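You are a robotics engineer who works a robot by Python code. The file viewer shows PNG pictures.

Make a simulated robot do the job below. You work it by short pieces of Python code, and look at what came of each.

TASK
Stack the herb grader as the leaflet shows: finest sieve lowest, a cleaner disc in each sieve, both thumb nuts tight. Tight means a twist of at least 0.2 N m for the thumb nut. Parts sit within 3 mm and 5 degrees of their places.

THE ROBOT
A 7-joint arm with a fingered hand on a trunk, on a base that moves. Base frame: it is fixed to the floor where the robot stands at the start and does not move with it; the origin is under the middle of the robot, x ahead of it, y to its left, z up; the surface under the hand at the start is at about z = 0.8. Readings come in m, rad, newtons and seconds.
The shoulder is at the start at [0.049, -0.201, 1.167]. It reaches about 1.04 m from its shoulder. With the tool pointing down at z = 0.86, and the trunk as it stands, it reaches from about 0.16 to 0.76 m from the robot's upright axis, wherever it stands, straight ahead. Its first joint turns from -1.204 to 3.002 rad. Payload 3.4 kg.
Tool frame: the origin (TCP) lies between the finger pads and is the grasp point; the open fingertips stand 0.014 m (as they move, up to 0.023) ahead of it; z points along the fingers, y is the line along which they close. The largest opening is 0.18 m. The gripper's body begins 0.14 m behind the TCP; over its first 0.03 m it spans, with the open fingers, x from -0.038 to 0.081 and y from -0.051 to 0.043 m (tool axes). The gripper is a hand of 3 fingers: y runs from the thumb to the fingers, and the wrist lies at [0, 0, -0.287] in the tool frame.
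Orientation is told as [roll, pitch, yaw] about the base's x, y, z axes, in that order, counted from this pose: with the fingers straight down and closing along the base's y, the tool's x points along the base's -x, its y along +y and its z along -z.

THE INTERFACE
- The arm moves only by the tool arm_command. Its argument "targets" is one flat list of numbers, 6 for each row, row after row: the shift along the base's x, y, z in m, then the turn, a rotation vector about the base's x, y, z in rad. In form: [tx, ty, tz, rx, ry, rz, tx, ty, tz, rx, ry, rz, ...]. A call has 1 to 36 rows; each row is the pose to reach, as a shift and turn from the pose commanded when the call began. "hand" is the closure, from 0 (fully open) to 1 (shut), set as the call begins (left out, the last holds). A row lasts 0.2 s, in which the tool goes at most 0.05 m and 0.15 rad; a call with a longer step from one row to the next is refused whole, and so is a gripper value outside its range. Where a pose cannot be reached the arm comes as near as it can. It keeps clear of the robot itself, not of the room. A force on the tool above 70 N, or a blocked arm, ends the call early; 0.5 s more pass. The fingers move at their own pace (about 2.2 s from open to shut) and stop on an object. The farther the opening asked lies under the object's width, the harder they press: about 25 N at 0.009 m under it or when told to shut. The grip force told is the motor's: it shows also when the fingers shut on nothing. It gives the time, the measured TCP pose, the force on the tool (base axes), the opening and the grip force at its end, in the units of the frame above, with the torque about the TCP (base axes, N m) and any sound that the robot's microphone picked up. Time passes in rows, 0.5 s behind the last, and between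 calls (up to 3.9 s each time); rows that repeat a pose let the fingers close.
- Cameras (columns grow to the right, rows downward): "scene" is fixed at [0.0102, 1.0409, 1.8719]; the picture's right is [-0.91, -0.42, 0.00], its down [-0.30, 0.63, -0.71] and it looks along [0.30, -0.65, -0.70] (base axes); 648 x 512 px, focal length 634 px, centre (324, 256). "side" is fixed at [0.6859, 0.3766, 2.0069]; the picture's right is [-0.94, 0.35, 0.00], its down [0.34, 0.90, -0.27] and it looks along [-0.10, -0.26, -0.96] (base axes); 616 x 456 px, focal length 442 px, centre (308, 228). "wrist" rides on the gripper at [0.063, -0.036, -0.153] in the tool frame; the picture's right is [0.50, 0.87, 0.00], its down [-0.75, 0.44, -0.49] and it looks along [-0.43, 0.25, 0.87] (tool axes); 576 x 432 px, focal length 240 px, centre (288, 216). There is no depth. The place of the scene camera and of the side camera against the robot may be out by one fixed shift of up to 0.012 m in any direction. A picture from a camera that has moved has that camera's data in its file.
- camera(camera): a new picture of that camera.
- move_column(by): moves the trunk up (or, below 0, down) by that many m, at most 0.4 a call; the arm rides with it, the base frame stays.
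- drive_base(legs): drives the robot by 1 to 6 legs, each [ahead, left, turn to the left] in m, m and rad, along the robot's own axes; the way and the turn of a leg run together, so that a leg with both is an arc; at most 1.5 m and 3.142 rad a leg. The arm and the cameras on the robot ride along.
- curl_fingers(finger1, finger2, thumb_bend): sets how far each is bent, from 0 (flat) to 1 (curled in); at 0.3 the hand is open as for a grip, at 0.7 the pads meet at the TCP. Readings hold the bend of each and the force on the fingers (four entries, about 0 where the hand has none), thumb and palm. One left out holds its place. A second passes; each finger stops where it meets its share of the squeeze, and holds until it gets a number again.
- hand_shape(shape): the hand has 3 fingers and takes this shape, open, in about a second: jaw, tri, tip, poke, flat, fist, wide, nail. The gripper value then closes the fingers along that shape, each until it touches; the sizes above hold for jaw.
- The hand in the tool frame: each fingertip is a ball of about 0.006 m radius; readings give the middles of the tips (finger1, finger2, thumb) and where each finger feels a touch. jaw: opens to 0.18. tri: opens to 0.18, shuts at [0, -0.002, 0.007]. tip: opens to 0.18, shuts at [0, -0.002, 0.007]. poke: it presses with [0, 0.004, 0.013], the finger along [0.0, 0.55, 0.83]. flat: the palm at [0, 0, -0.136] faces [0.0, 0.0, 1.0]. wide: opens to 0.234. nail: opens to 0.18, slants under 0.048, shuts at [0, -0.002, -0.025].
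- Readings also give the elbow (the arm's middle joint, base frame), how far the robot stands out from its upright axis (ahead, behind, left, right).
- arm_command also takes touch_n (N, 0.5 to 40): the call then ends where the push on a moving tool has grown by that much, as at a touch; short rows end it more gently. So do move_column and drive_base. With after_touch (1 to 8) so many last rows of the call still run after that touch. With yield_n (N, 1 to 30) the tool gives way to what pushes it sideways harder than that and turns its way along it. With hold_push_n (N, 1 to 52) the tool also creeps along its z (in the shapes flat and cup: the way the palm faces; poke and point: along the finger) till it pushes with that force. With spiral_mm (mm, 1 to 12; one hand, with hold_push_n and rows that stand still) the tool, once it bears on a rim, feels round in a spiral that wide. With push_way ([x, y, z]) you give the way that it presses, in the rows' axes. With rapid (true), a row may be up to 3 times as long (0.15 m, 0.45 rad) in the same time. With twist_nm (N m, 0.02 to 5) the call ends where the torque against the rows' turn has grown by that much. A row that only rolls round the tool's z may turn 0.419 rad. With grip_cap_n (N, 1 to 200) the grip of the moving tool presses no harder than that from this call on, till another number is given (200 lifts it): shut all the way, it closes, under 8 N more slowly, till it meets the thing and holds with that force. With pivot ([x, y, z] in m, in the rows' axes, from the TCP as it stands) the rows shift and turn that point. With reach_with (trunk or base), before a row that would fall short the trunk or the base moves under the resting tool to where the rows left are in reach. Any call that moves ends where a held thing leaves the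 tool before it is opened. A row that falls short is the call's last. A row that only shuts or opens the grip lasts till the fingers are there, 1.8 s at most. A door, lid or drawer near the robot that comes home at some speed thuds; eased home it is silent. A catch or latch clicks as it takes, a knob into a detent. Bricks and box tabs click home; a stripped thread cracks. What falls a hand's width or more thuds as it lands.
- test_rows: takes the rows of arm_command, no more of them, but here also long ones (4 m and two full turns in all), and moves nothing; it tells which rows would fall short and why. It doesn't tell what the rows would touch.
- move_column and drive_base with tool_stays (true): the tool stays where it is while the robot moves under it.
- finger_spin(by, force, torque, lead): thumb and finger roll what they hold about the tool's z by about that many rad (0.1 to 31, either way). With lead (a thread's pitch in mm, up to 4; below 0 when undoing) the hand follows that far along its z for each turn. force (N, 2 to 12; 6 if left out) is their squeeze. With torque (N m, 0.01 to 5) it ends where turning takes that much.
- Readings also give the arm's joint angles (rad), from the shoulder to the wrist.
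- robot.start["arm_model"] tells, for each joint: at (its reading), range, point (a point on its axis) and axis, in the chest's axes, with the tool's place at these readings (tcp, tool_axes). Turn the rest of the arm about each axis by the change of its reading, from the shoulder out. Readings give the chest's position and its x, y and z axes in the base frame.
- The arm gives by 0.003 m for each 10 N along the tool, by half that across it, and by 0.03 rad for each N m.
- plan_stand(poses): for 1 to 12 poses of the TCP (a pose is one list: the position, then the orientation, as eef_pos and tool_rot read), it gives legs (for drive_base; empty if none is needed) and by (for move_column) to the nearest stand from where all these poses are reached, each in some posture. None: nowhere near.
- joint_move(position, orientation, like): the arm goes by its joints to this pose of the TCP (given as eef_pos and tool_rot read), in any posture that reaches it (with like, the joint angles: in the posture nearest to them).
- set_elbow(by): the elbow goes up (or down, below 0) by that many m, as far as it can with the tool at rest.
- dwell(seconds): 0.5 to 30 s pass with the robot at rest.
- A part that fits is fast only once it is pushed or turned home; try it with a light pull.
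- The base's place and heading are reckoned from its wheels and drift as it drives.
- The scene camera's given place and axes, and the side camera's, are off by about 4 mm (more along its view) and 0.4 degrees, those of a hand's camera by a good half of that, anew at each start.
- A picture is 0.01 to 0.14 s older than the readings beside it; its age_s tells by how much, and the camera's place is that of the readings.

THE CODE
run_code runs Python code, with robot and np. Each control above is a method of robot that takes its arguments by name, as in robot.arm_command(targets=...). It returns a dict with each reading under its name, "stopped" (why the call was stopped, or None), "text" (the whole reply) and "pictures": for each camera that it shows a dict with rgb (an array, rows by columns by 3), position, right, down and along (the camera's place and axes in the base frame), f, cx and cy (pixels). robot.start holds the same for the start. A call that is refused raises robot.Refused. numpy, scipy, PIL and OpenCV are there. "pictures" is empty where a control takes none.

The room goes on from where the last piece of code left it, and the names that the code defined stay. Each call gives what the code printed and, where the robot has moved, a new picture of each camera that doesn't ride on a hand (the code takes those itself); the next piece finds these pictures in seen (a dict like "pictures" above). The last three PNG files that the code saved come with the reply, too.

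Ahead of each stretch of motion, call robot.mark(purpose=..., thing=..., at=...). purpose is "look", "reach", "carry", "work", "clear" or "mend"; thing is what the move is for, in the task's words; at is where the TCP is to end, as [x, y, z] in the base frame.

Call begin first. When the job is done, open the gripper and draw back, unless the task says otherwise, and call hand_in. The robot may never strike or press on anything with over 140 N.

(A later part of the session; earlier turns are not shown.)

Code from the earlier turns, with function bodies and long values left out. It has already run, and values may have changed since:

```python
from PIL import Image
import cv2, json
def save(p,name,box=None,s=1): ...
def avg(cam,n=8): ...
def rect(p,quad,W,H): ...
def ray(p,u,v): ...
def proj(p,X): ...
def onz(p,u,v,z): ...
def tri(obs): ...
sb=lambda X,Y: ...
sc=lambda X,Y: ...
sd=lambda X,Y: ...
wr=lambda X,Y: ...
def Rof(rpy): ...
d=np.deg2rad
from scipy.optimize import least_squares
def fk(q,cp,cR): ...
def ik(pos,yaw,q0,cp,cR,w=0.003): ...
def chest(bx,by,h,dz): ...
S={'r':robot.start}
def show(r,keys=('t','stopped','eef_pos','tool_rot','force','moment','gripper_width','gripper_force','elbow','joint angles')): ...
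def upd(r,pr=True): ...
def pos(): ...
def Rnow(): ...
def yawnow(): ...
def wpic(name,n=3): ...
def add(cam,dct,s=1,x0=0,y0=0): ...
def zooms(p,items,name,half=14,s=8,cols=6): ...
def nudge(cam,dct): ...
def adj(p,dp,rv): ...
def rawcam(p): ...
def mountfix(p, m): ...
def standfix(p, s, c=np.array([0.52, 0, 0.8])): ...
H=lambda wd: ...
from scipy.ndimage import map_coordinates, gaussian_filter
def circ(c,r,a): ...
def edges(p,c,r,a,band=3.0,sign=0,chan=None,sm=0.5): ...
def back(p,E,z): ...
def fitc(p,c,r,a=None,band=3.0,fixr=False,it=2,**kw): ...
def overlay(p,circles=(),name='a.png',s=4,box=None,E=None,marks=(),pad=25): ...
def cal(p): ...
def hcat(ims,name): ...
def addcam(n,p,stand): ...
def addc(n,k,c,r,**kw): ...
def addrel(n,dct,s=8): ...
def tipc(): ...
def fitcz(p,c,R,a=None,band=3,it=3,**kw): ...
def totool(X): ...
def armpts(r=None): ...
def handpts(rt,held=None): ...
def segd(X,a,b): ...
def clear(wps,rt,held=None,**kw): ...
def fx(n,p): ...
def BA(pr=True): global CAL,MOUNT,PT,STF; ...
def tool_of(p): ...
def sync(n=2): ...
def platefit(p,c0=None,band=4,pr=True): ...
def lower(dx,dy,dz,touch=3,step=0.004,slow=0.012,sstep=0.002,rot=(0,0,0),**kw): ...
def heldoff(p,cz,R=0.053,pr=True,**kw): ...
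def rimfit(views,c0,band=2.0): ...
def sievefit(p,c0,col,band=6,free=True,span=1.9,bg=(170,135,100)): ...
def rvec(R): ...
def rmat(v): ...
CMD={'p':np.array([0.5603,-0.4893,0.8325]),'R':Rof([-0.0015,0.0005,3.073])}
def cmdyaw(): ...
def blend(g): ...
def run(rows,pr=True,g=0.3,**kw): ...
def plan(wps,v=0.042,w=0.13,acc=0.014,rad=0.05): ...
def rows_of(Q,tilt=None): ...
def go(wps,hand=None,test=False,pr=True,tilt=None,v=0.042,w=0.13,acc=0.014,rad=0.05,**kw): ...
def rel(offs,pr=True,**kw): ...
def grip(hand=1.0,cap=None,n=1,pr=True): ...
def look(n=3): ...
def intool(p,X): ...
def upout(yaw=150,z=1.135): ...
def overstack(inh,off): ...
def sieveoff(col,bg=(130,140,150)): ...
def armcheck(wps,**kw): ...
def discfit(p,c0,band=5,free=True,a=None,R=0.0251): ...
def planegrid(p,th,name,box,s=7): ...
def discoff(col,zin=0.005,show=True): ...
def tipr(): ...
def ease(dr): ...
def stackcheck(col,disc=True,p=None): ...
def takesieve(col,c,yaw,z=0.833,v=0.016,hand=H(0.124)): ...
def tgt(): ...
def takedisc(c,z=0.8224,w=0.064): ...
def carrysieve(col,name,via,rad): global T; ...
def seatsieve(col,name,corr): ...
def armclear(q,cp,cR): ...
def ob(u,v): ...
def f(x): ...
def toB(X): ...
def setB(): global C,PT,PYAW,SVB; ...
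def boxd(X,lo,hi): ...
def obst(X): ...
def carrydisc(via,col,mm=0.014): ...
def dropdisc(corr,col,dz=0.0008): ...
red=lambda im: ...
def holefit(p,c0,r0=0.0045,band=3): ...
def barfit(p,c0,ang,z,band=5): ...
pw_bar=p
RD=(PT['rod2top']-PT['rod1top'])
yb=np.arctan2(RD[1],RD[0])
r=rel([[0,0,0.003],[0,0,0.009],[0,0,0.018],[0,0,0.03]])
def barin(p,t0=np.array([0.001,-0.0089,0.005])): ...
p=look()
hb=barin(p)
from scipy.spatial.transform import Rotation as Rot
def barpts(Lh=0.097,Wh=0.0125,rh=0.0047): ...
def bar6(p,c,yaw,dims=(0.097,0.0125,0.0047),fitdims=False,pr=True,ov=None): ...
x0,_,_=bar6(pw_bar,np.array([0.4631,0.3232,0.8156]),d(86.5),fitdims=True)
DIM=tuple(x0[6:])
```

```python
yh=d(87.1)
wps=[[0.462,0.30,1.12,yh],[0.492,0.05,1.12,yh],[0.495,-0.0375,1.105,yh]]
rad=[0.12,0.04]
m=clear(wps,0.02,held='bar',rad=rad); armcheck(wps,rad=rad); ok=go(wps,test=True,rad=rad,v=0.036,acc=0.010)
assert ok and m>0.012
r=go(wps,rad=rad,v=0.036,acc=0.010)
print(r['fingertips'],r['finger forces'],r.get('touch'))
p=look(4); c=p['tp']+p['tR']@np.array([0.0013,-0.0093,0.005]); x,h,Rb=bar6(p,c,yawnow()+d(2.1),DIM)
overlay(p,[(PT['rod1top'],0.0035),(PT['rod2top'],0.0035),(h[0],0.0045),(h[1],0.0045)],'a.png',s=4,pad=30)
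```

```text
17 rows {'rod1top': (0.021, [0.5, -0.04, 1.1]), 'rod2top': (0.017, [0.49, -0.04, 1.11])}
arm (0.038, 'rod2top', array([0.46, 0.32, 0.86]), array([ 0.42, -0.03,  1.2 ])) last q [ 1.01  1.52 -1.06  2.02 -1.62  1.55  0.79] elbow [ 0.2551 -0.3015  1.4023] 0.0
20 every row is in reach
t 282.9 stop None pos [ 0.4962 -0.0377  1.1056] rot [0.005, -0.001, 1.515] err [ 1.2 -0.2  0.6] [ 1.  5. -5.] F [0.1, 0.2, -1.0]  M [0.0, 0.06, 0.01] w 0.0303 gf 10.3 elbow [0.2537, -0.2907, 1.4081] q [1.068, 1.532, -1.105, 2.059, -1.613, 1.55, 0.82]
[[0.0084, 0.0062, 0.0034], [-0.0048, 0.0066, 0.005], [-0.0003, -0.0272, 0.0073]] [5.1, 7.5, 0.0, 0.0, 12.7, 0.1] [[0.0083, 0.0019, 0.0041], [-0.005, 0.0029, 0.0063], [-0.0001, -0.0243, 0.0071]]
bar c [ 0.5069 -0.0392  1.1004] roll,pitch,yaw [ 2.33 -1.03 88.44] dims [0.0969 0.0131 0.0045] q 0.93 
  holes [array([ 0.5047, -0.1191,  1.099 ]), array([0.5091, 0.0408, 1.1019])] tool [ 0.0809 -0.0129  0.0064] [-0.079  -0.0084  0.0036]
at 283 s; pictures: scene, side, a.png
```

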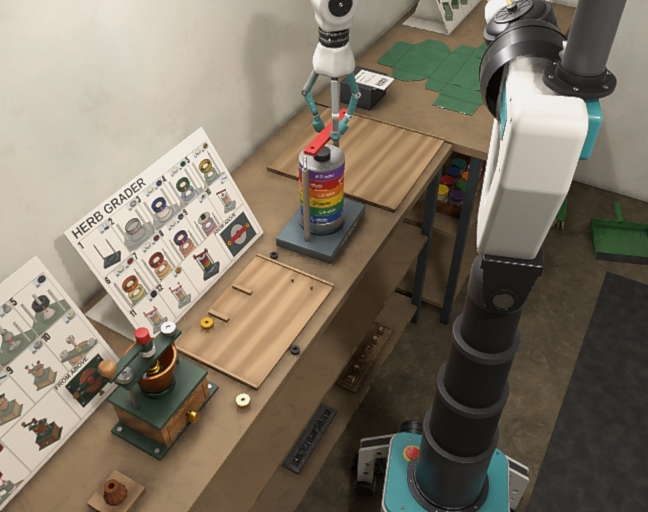

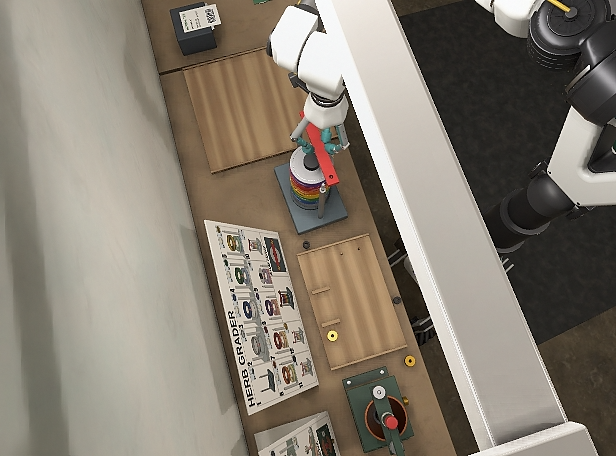

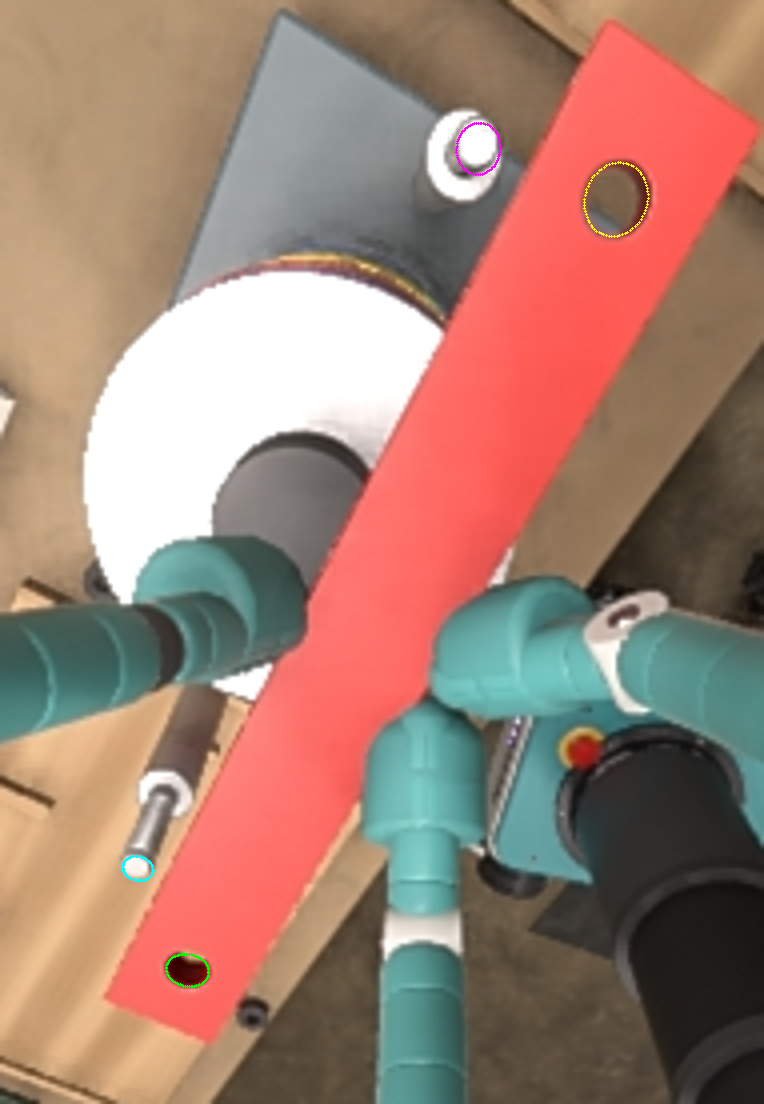

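```python
def rodfit(p,c0,r0=0.003,band=2.5,a=None):
    c,r_,E,q=fitc(p,c0,r0,band=band,sign=1,a=a,it=3); return c,r_,q
rt=[]
for k in('rod1top','rod2top'):
    c,r_,q=rodfit(p,PT[k]); rt.append(c); print(k,c,r_,q)
sh=[]
for c in rt:
    c2,r2,E,q=fitc(p,[c[0],c[1],1.040],0.0075,band=3,sign=1); sh.append((c2,r2)); print('shoulder',c2,r2,q)
print(np.linalg.norm(rt[1]-rt[0]),np.linalg.norm(sh[1][0]-sh[0][0]))
v=rt[1]-rt[0]; print('angle',np.rad2deg(np.arctan2(v[1],v[0])),'centre',(rt[0]+rt[1])/2)
i1=overlay(p,[(rt[0],0.003),sh[0]],None,s=12,pad=8); i2=overlay(p,[(rt[1],0.003),sh[1]],None,s=12,pad=8); hcat([i1,i2],'a.png'); p_obs=p
```

```text
rod1top [ 0.5248 -0.1183  1.0741] 0.003062613869747778 1.0
rod2top [0.5272 0.0419 1.0739] 0.0029898444608642853 1.0
shoulder [ 0.5249 -0.1181  1.04  ] 0.007140397990751811 0.9333333333333333
shoulder [0.5272 0.0426 1.04  ] 0.00702010616110519 0.8666666666666667
0.1601991967495502 0.16078878867808244
angle 89.13435767774065 centre [ 0.526  -0.0382  1.074 ]
at 283 s; pictures: a.png
```

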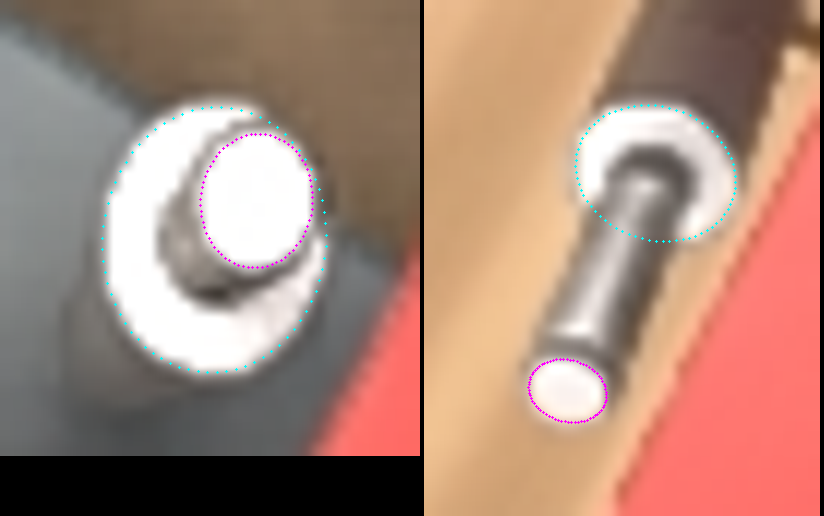

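```python
RT=[rt[0].copy(),rt[1].copy()]
dl=(rt[0]+rt[1])/2-x[:3]; dyaw=np.arctan2(v[1],v[0])-x[5]; print(dl,np.rad2deg(dyaw))
D=np.r_[dl[0],dl[1],-0.012,-d(0.5),0,dyaw]
r=rel([D*f for f in(0.25,0.65,0.92,1.0)])
p=look(4); c=p['tp']+p['tR']@np.array([0.001,-0.0106,0.005]); x,h,Rb=bar6(p,c,d(89.1),DIM)
c1,r1,q1=rodfit(p,RT[0],band=2); print('rod1',c1,r1,q1,'hole bottom',h[0]-0.008*Rb[:,2])
i1=overlay(p,[(c1,0.003),(h[0],0.0045),(h[0]-0.008*Rb[:,2],0.0045)],None,s=12,pad=14); i2=overlay(p,[(RT[1],0.003),(h[1],0.0045),(np.r_[RT[1][:2],1.041],0.007)],None,s=8,pad=14); hcat([i1,i2],'a.png')
save(p,'b.png',s=2)
```

```text
[ 0.019   0.001  -0.0264] 0.6981033506907454
t 284.3 stop None pos [ 0.5143 -0.0356  1.0922] rot [0.001, 0.007, 1.526] err [-0.1  1.  -1. ] [ 1. -0. -5.] F [1.1, 0.2, -1.7]  M [0.01, 0.0, 0.01] w 0.0304 gf 9.9 elbow [0.267, -0.2887, 1.4007] q [1.058, 1.485, -1.11, 2.005, -1.646, 1.548, 0.796]
bar c [ 0.5249 -0.0388  1.0875] roll,pitch,yaw [ 2.2  -0.59 89.26] dims [0.0969 0.0131 0.0045] q 0.99 
  holes [array([ 0.5239, -0.1188,  1.0867]), array([0.526 , 0.0412, 1.0883])] tool [ 0.081  -0.0131  0.0064] [-0.0789 -0.0083  0.0038]
rod1 [ 0.5239 -0.1193  1.0741] 0.0027805256759564946 0.725 hole bottom [ 0.5236 -0.1187  1.0787]
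at 284 s; pictures: scene, side, a.png, b.png
```

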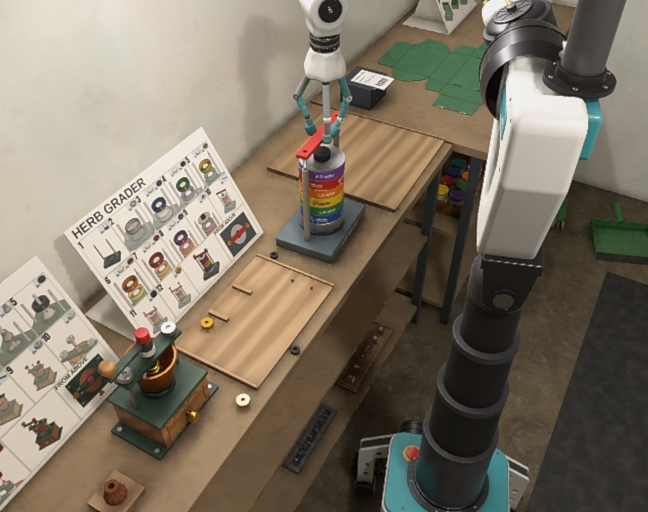

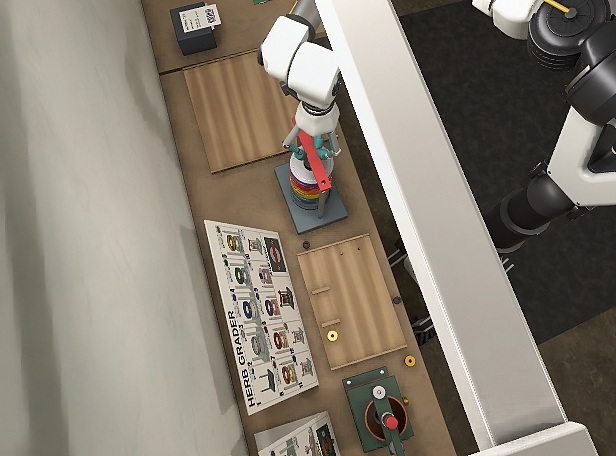

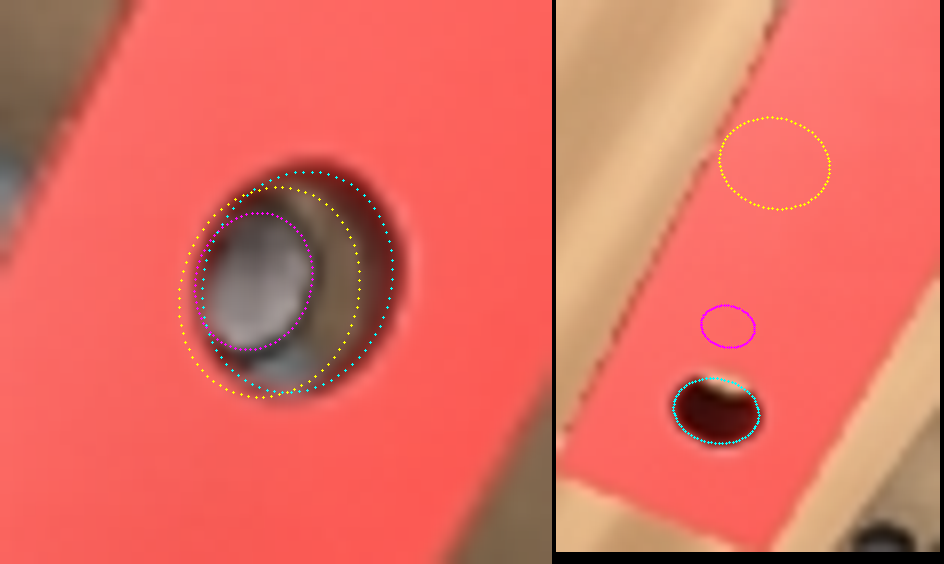

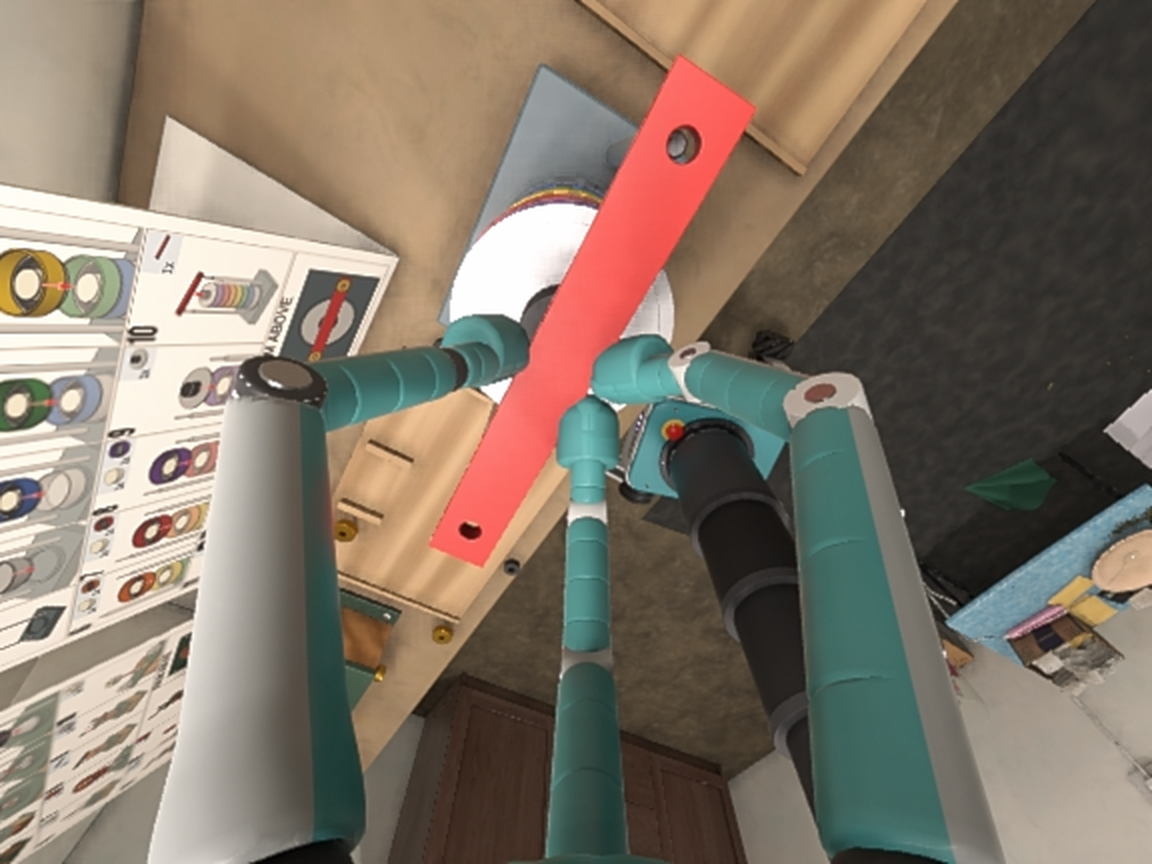

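```python
r=lower(0.0004,-0.0001,CMD['p'][2]-1.050,touch=3,step=0.003,slow=0.008,sstep=0.002)
print(r['fingertips'],r['finger forces'],r.get('touch'))
p=look(4); c=p['tp']+p['tR']@np.array([0.001,-0.0106,0.005]); x,h,Rb=bar6(p,c,d(89.1),DIM)
save(p,'b.png',box=(180,0,420,320),s=3)
```

```text
t 287.2 stop stopped in row 12: the force on the tool changed by as much  pos [ 0.5147 -0.0364  1.064 ] rot [0.0, 0.007, 1.535] err [-0.1  0.   0. ] [ 1. -1.  6.] F [0.5, -0.6, -0.9]  M [-0.01, -0.02, 0.01] w 0.032 gf 10.1 elbow [0.2667, -0.2878, 1.3964] q [1.009, 1.478, -1.136, 1.993, -1.684, 1.482, 0.787]
[[0.0084, 0.0064, 0.0037], [-0.0052, 0.0066, 0.006], [-0.0006, -0.0268, 0.0068]] [5.8, 7.1, 0.1, 0.0, 13.3, 0.0] [[0.0086, 0.0019, 0.0041], [-0.0055, 0.0027, 0.0047], [-0.0004, -0.0244, 0.0064]]
bar c [ 0.5257 -0.0384  1.0591] roll,pitch,yaw [ 1.89  0.49 89.33] dims [0.0969 0.0131 0.0045] q 0.83 
  holes [array([ 0.5248, -0.1184,  1.0598]), array([0.5267, 0.0416, 1.0584])] tool [ 0.0808 -0.0125  0.0043] [-0.0792 -0.0088  0.0049]
at 287 s; pictures: scene, side, b.png
```

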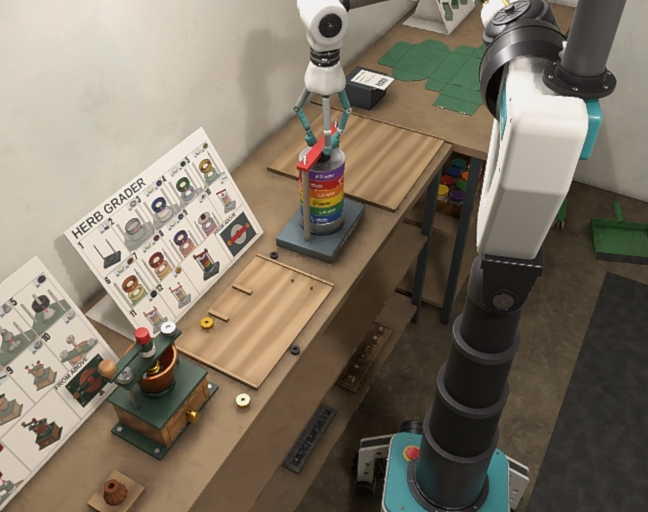

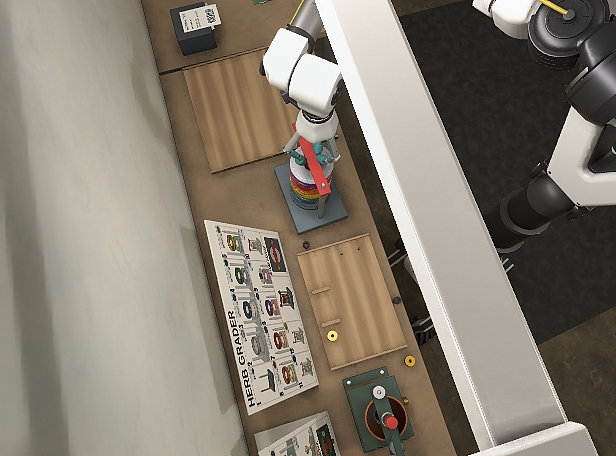

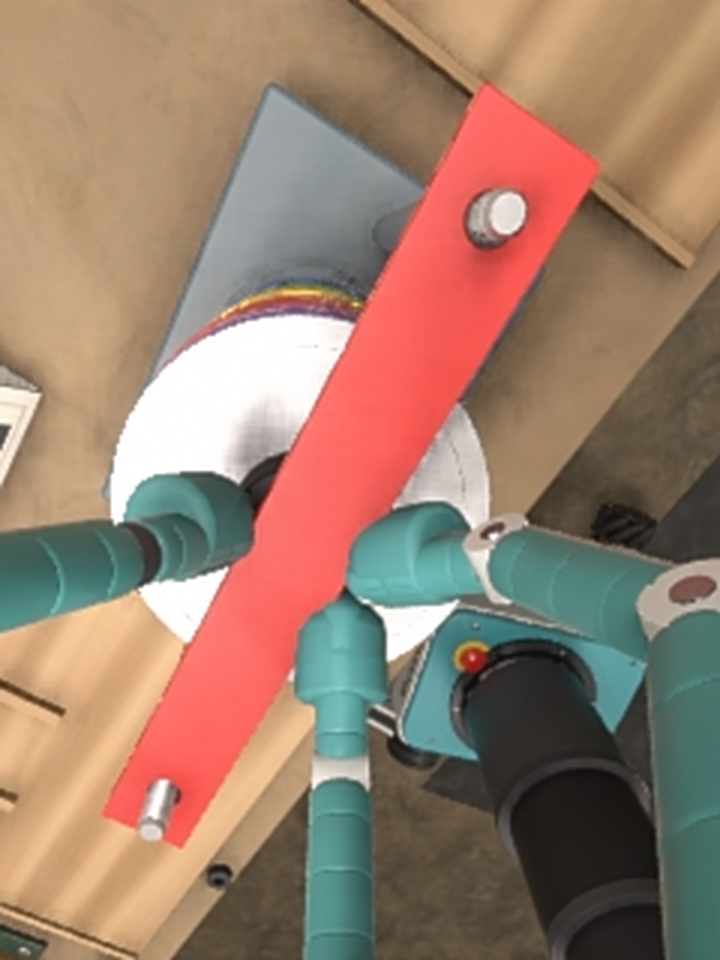

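```python
r=lower(0.0002,0,CMD['p'][2]-1.050,touch=3.5,step=0.003,slow=0.008,sstep=0.002)
print(r['fingertips'],r['finger forces'],r.get('touch'))
p=look(4); c=p['tp']+p['tR']@np.array([0.001,-0.0106,0.005]); x,h,Rb=bar6(p,c,d(89.1),DIM)
save(p,'b.png',box=(180,0,420,320),s=3)
pS=fx('S',avg('scene',6)); save(pS,'a.png',box=(280,100,370,200),s=8)
```

```text
t 288.3 stop stopped in row 3: the force on the tool changed by as much a pos [ 0.5147 -0.0369  1.0639] rot [0.0, 0.007, 1.535] err [-0.3 -0.5  0. ] [ 1. -1.  5.] F [-0.1, -0.3, -0.9]  M [-0.02, 0.01, 0.01] w 0.0323 gf 9.6 elbow [0.2667, -0.2878, 1.3964] q [1.007, 1.48, -1.134, 1.993, -1.682, 1.48, 0.785]
[[0.0084, 0.0064, 0.0037], [-0.0052, 0.0066, 0.006], [-0.0006, -0.0268, 0.0068]] [5.7, 7.2, 0.0, 0.1, 13.7, 0.1] [[0.0085, 0.0023, 0.0031], [-0.0053, 0.0031, 0.0052], [0.0001, -0.0243, 0.0059]]
bar c [ 0.5257 -0.0387  1.0592] roll,pitch,yaw [ 1.77  0.54 89.33] dims [0.0969 0.0131 0.0045] q 0.82 
  holes [array([ 0.5248, -0.1187,  1.0599]), array([0.5266, 0.0412, 1.0584])] tool [ 0.0807 -0.0125  0.004 ] [-0.0793 -0.0087  0.0048]
at 288 s; pictures: scene, side, b.png, a.png
```

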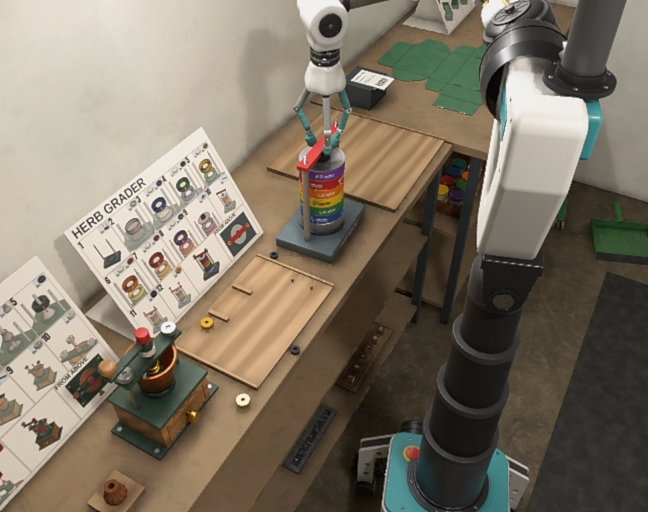

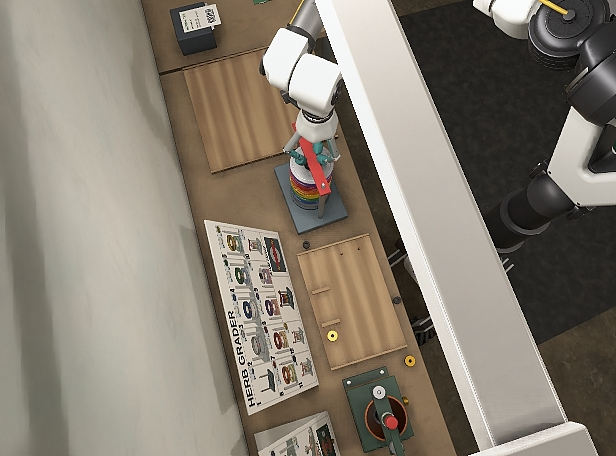

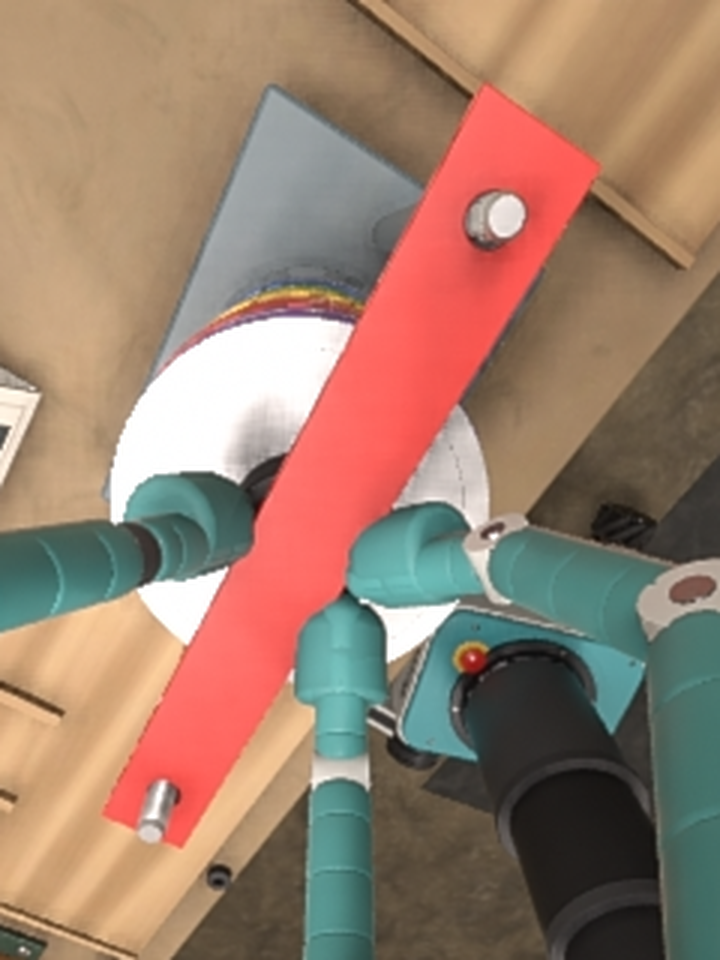

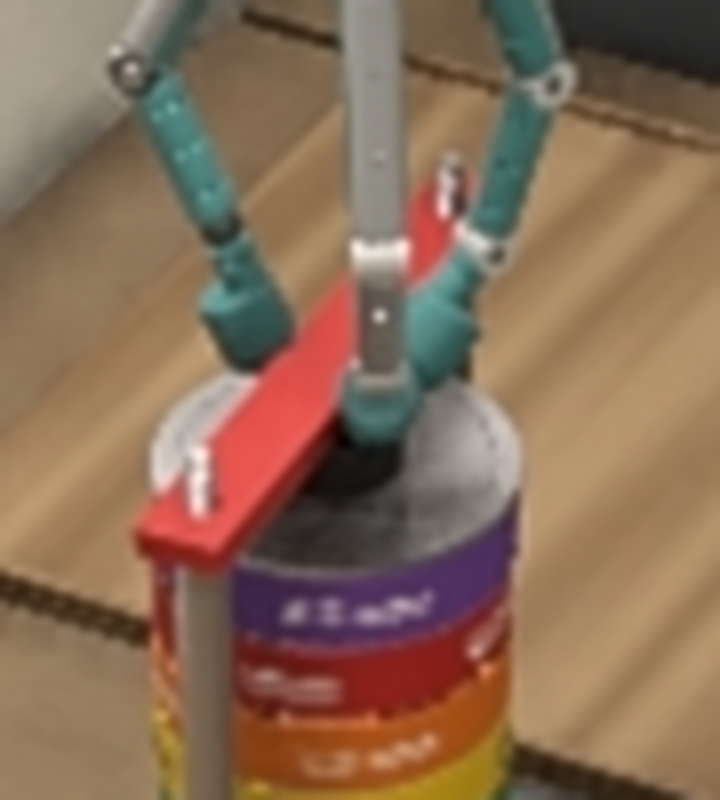

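```python
pS=fx('S',avg('scene',12)); pD=fx('D',avg('side',12))
def drawbar(p,x,Rb,th,box,s):
    im=np.array(Image.fromarray(p['rgb']).crop(box).resize(((box[2]-box[0])*s,(box[3]-box[1])*s),Image.BICUBIC))
    T=lambda X:np.round((proj(p,np.array(X))-box[:2])*s).astype(np.int32)
    K=np.array([[1,1],[1,-1],[-1,-1],[-1,1]])*[0.097,0.013]
    for dz,col in((0,(255,255,0)),(-th,(0,255,255))):
        cv2.polylines(im,[T([x[:3]+Rb@np.r_[k,dz] for k in K])],True,col,1)
    a=np.linspace(0,2*np.pi,40)
    for c in RT:
        cv2.polylines(im,[T(circ(np.r_[c[:2],1.074],0.003,a))],True,(255,0,255),1); cv2.polylines(im,[T(circ(np.r_[c[:2],1.041],0.007,a))],True,(0,255,0),1)
    cv2.polylines(im,[T(circ(np.r_[0.525,-0.037,1.043],0.0194,a))],True,(0,255,0),1)
    cv2.polylines(im,[T(circ(np.r_[0.525,-0.037,1.025],0.0194,a))],True,(0,128,255),1)
    cv2.polylines(im,[T(circ(np.r_[0.525,-0.037,1.025],0.0522,a))],True,(0,128,255),1)
    return im
save(drawbar(pS,x,Rb,0.01,(290,112,352,182),14),'a.png')
save(drawbar(pD,x,Rb,0.01,(282,118,342,205),12),'b.png')
save(drawbar(p,x,Rb,0.01,(200,20,390,300),4),'c.png')
print(S['r']['text'])
```

```text
t: 288.3
eef_pos: [0.5147, -0.0369, 1.0639]
tool_rot: [0.0, 0.007, 1.535]
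force: [-0.1, -0.3, -0.9]
moment: [-0.02, 0.01, 0.01]
gripper_width: 0.0323
gripper_force: 9.6
shape: jaw
bend: [0.69, 0.7, 0.6]
finger forces: [5.7, 7.2, 0.0, 0.1, 13.7, 0.1]
fingertips: [[0.0084, 0.0064, 0.0037], [-0.0052, 0.0066, 0.006], [-0.0006, -0.0268, 0.0068]]
touch: [[0.0085, 0.0023, 0.0031], [-0.0053, 0.0031, 0.0052], [0.0001, -0.0243, 0.0059]]
joint angles: [1.007, 1.48, -1.134, 1.993, -1.682, 1.48, 0.785]
elbow: [0.2667, -0.2878, 1.3964]
joints allow a turn about the tool's z of: [2.094, -3.665]
trunk travel left (down, up): [-0.523, 0.019]
robot x, y, heading: [0.0545, 0.2591, 0.242]
stands out: [0.46, 0.276, 0.262, 0.668]
chest position: [0.062, 0.2444, 1.4168]
chest axes: [[0.9711, 0.2384, -0.0055], [-0.2384, 0.9711, 0.0101], [0.0078, -0.0084, 0.9999]]
stopped in row 3: the force on the tool changed by as much as was asked; the commanded pose now lies on the row's line, as far along as the tool got
at 288 s; pictures: a.png, b.png, c.png
```

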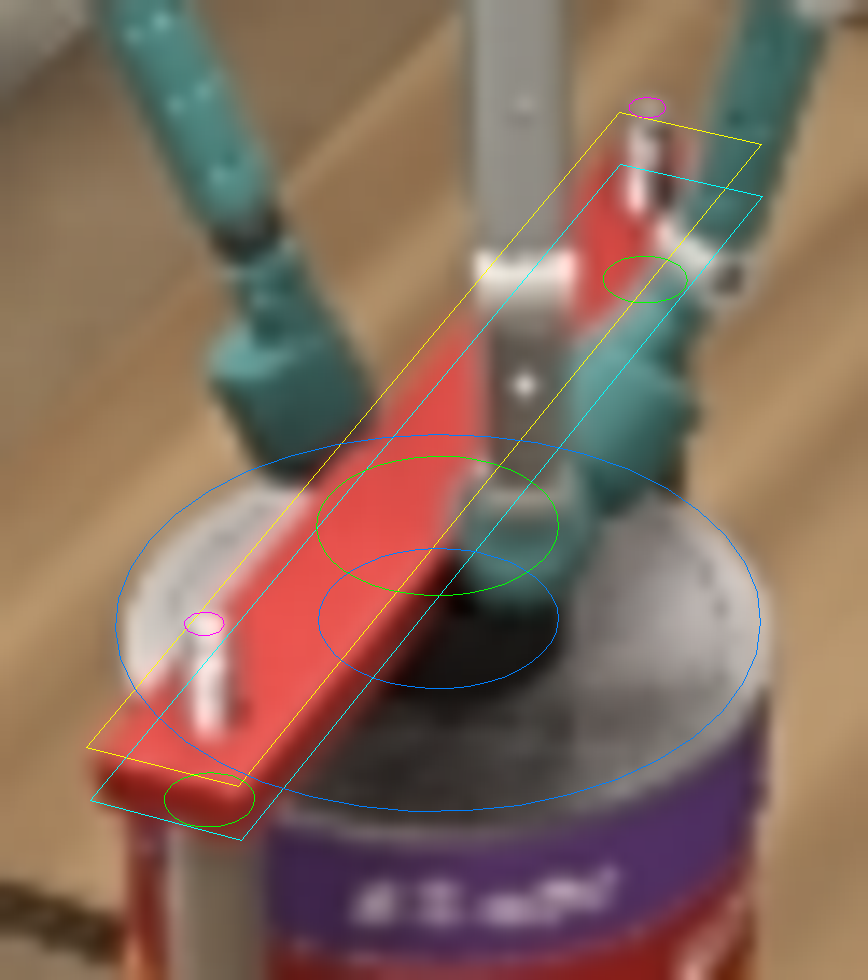

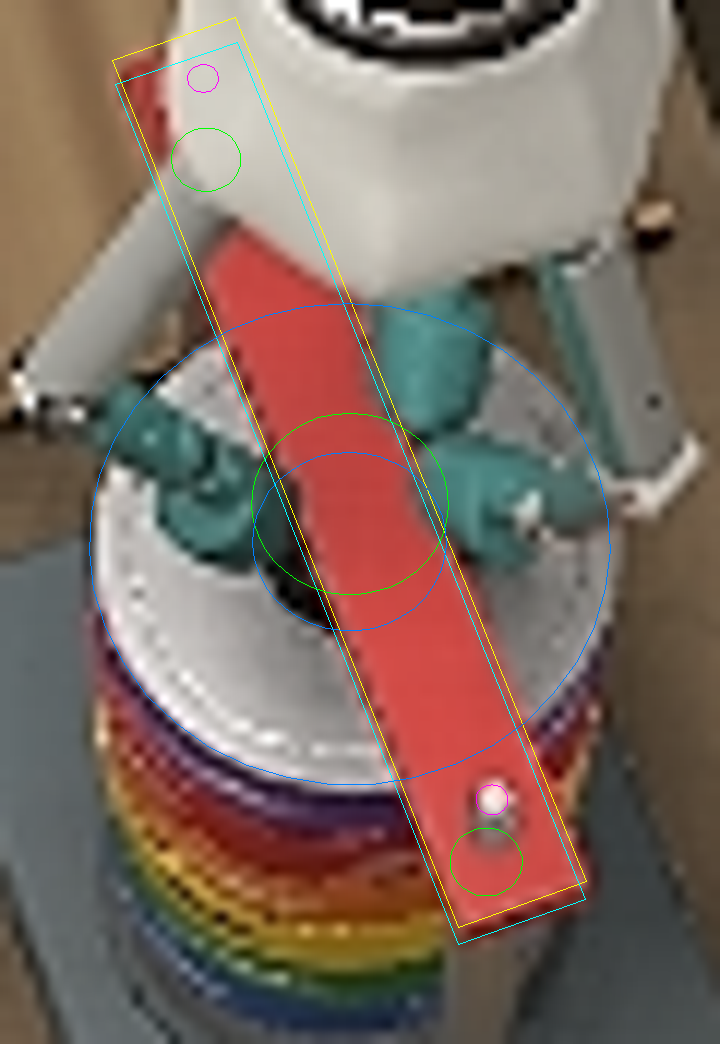

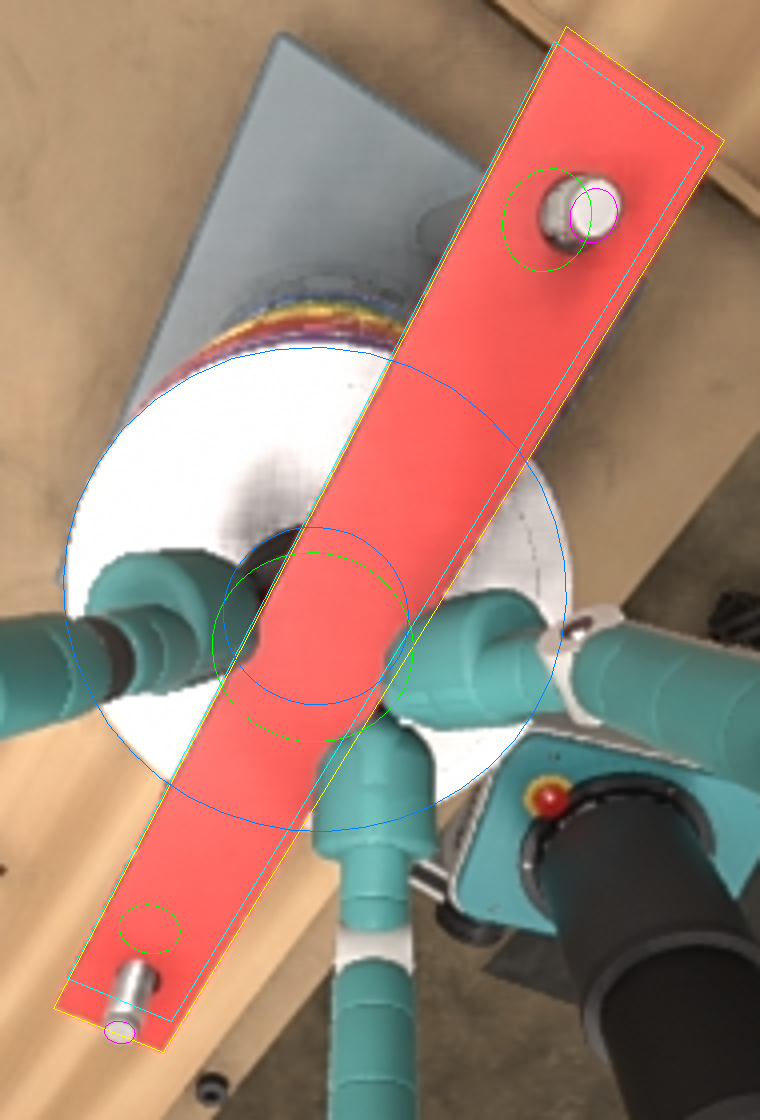

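```python
p=look(10); x,h,Rb=bar6(p,x[:3],x[5],DIM)
cs=[]
for c0 in RT:
    c,r_,q=rodfit(p,c0,band=2); cs.append(c); print(c,r_,q)
print('rod-hole',cs[0]-h[0],cs[1]-h[1])
ims=[]
for j in(0,1):
    ims.append(overlay(p,[(h[j],0.005),(np.r_[cs[j][:2],h[j][2]],0.004),(cs[j],0.003)],None,s=14 if j==0 else 16,pad=8))
    u=proj(p,np.array([h[j]]))[0]
hcat(ims,'a.png')
ims=[]
for j in(0,1):
    u=proj(p,np.array([(h[j]+cs[j])/2]))[0].astype(int); ims.append(np.array(Image.fromarray(p['rgb']).crop((u[0]-18,u[1]-18,u[0]+18,u[1]+18)).resize((576,576),Image.LANCZOS)))
hcat(ims,'b.png')
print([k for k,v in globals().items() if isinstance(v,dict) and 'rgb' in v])
import glob; print(glob.glob('*.png'))
```

```text
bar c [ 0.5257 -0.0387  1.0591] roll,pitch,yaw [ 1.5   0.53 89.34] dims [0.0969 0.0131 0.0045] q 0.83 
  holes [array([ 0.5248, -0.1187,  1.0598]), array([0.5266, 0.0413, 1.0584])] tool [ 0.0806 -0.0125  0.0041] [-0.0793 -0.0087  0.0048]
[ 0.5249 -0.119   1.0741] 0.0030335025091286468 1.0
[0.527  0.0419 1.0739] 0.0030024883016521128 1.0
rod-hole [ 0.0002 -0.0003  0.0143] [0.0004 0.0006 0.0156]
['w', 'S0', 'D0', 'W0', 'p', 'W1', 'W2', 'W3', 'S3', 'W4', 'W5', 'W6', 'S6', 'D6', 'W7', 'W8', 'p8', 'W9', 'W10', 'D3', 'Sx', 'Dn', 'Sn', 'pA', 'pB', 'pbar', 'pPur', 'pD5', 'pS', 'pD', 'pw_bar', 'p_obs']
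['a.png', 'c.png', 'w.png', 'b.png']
at 288 s; pictures: a.png, b.png
```

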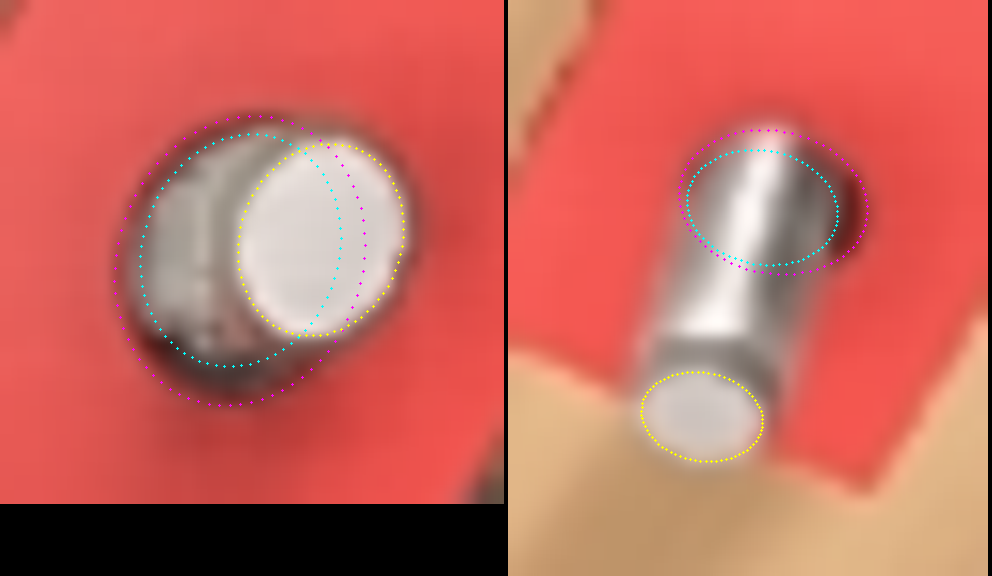

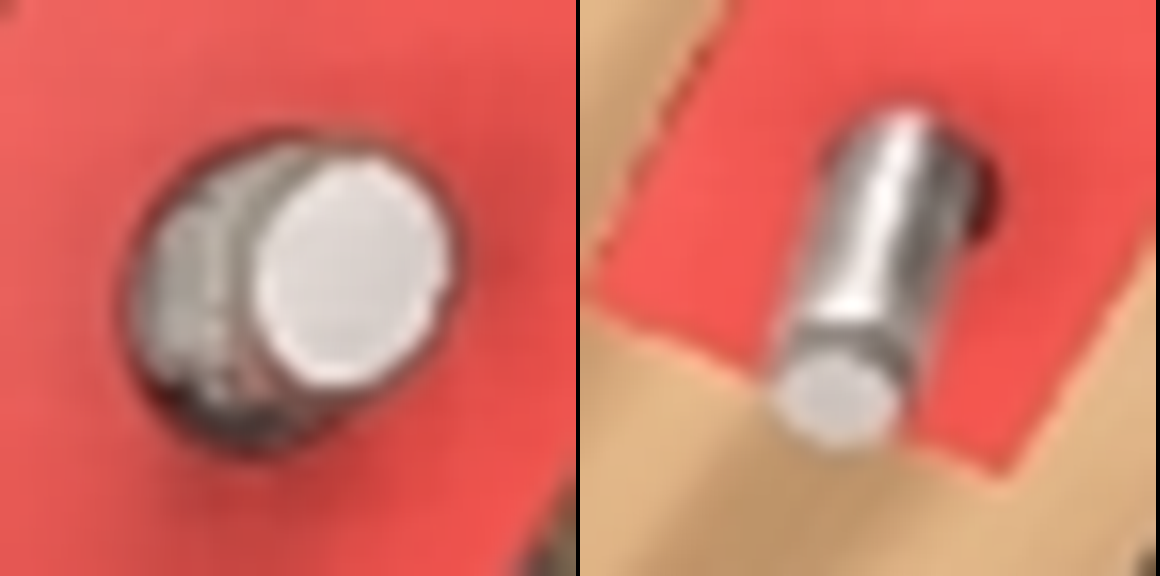

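```python
robot.mark(purpose='work',thing='red bar',at=[0.5147,-0.0369,1.056])
r=rel([[0,0,-0.0012],[0,0,-0.0024],[0,0,-0.003],[0,0,-0.003],[0,0,-0.003]])
print(r['text'])
p=look(6); x,h,Rb=bar6(p,x[:3],x[5],DIM)
save(p,'b.png',box=(180,0,420,320),s=3)
```

```text
t 289.6 stop None pos [ 0.514  -0.0356  1.0595] rot [0.002, 0.007, 1.535] err [-0.9  0.9 -1.4] [1. 1. 4.] F [-0.3, -0.5, -1.0] [-0.5, 0.05, 0.55] M [-0.01, -0.01, 0.01] w 0.0321 gf 9.8 elbow [0.2684, -0.2893, 1.3925] q [1.0, 1.475, -1.14, 1.99, -1.689, 1.473, 0.787]
t: 289.6
eef_pos: [0.514, -0.0356, 1.0595]
tool_rot: [0.002, 0.007, 1.535]
force: [-0.3, -0.5, -1.0]
mean force: [-0.5, 0.05, 0.55]
moment: [-0.01, -0.01, 0.01]
gripper_width: 0.0321
gripper_force: 9.8
shape: jaw
bend: [0.69, 0.7, 0.6]
finger forces: [5.8, 7.6, 0.0, 0.1, 13.5, 0.0]
fingertips: [[0.0091, 0.0049, 0.0037], [-0.0052, 0.0066, 0.006], [-0.0006, -0.0268, 0.0068]]
touch: [[0.0081, 0.002, 0.0042], [-0.0061, 0.0036, 0.0049], [0.0008, -0.0232, 0.0062]]
joint angles: [1.0, 1.475, -1.14, 1.99, -1.689, 1.473, 0.787]
elbow: [0.2684, -0.2893, 1.3925]
joints allow a turn about the tool's z of: [2.094, -3.665]
trunk travel left (down, up): [-0.523, 0.019]
robot x, y, heading: [0.0546, 0.2591, 0.242]
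stands out: [0.461, 0.276, 0.263, 0.668]
chest position: [0.0621, 0.2441, 1.4168]
chest axes: [[0.9711, 0.2384, -0.0056], [-0.2384, 0.9711, 0.0103], [0.0078, -0.0086, 0.9999]]
bar c [ 0.5271 -0.0376  1.0536] roll,pitch,yaw [ 1.04  0.09 89.35] dims [0.0969 0.0131 0.0045] q 0.84 
  holes [array([ 0.5262, -0.1176,  1.0537]), array([0.528 , 0.0424, 1.0535])] tool [ 0.0807 -0.0123  0.005 ] [-0.0793 -0.0085  0.0043]
at 290 s; pictures: scene, side, b.png
```

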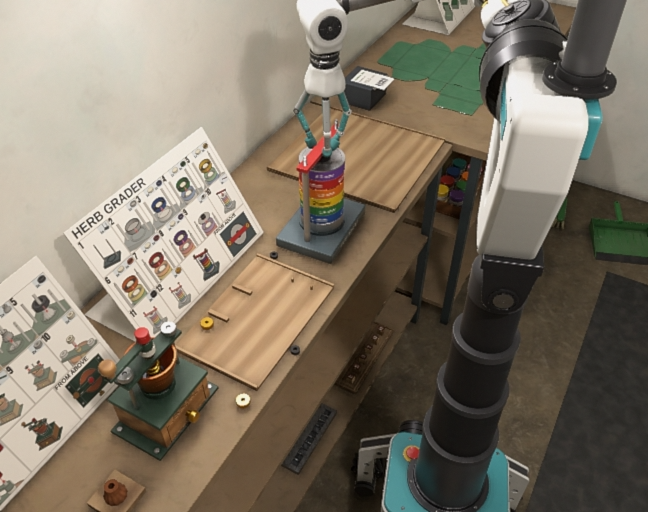

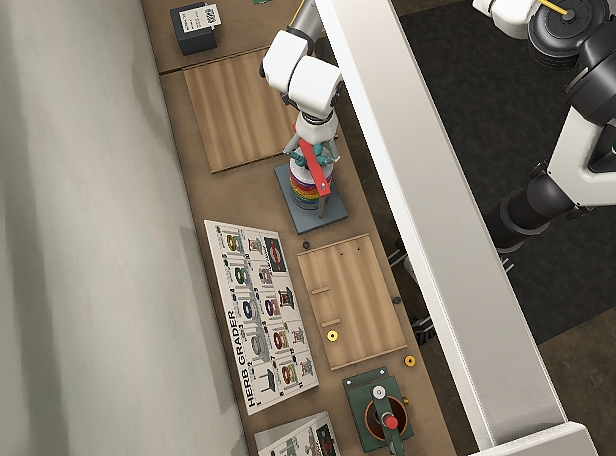

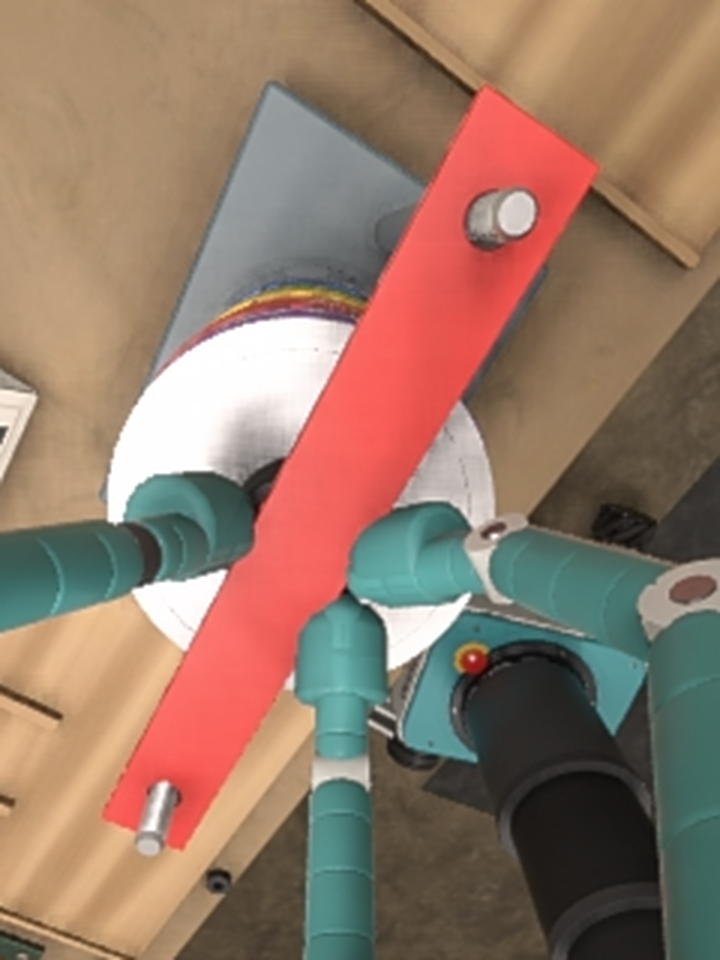

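```python
r=rel([[0,0,-0.0015],[0,0,-0.003],[0,0,-0.004],[0,0,-0.004],[0,0,-0.004]])
print(r['finger forces'],r['touch'],r['fingertips'])
p=look(6); x,h,Rb=bar6(p,x[:3]-[0,0,0.002],x[5],DIM)
```

```text
t 290.7 stop None pos [ 0.5146 -0.0361  1.0569] rot [0.0, 0.007, 1.535] err [-0.   0.1  0.4] [ 0. -1.  3.] F [0.1, -0.1, 1.3] [0.29, -0.15, 1.02] M [0.0, -0.04, 0.0] w 0.0321 gf 10.0 elbow [0.2684, -0.2893, 1.3925] q [0.997, 1.475, -1.14, 1.99, -1.693, 1.468, 0.789]
[5.9, 7.6, 0.1, 0.0, 13.6, 0.0] [[0.0084, 0.0026, 0.0041], [-0.0049, 0.003, 0.0046], [0.0001, -0.0234, 0.0057]] [[0.0086, 0.0067, 0.0042], [-0.0052, 0.0066, 0.006], [-0.0006, -0.0268, 0.0068]]
bar c [ 0.5246 -0.0375  1.0528] roll,pitch,yaw [ 1.07  0.66 89.31] dims [0.0969 0.0131 0.0045] q 0.83 
  holes [array([ 0.5237, -0.1175,  1.0537]), array([0.5256, 0.0425, 1.0518])] tool [ 0.0807 -0.0123  0.0038] [-0.0792 -0.0085  0.0047]
at 291 s; pictures: scene, side
```

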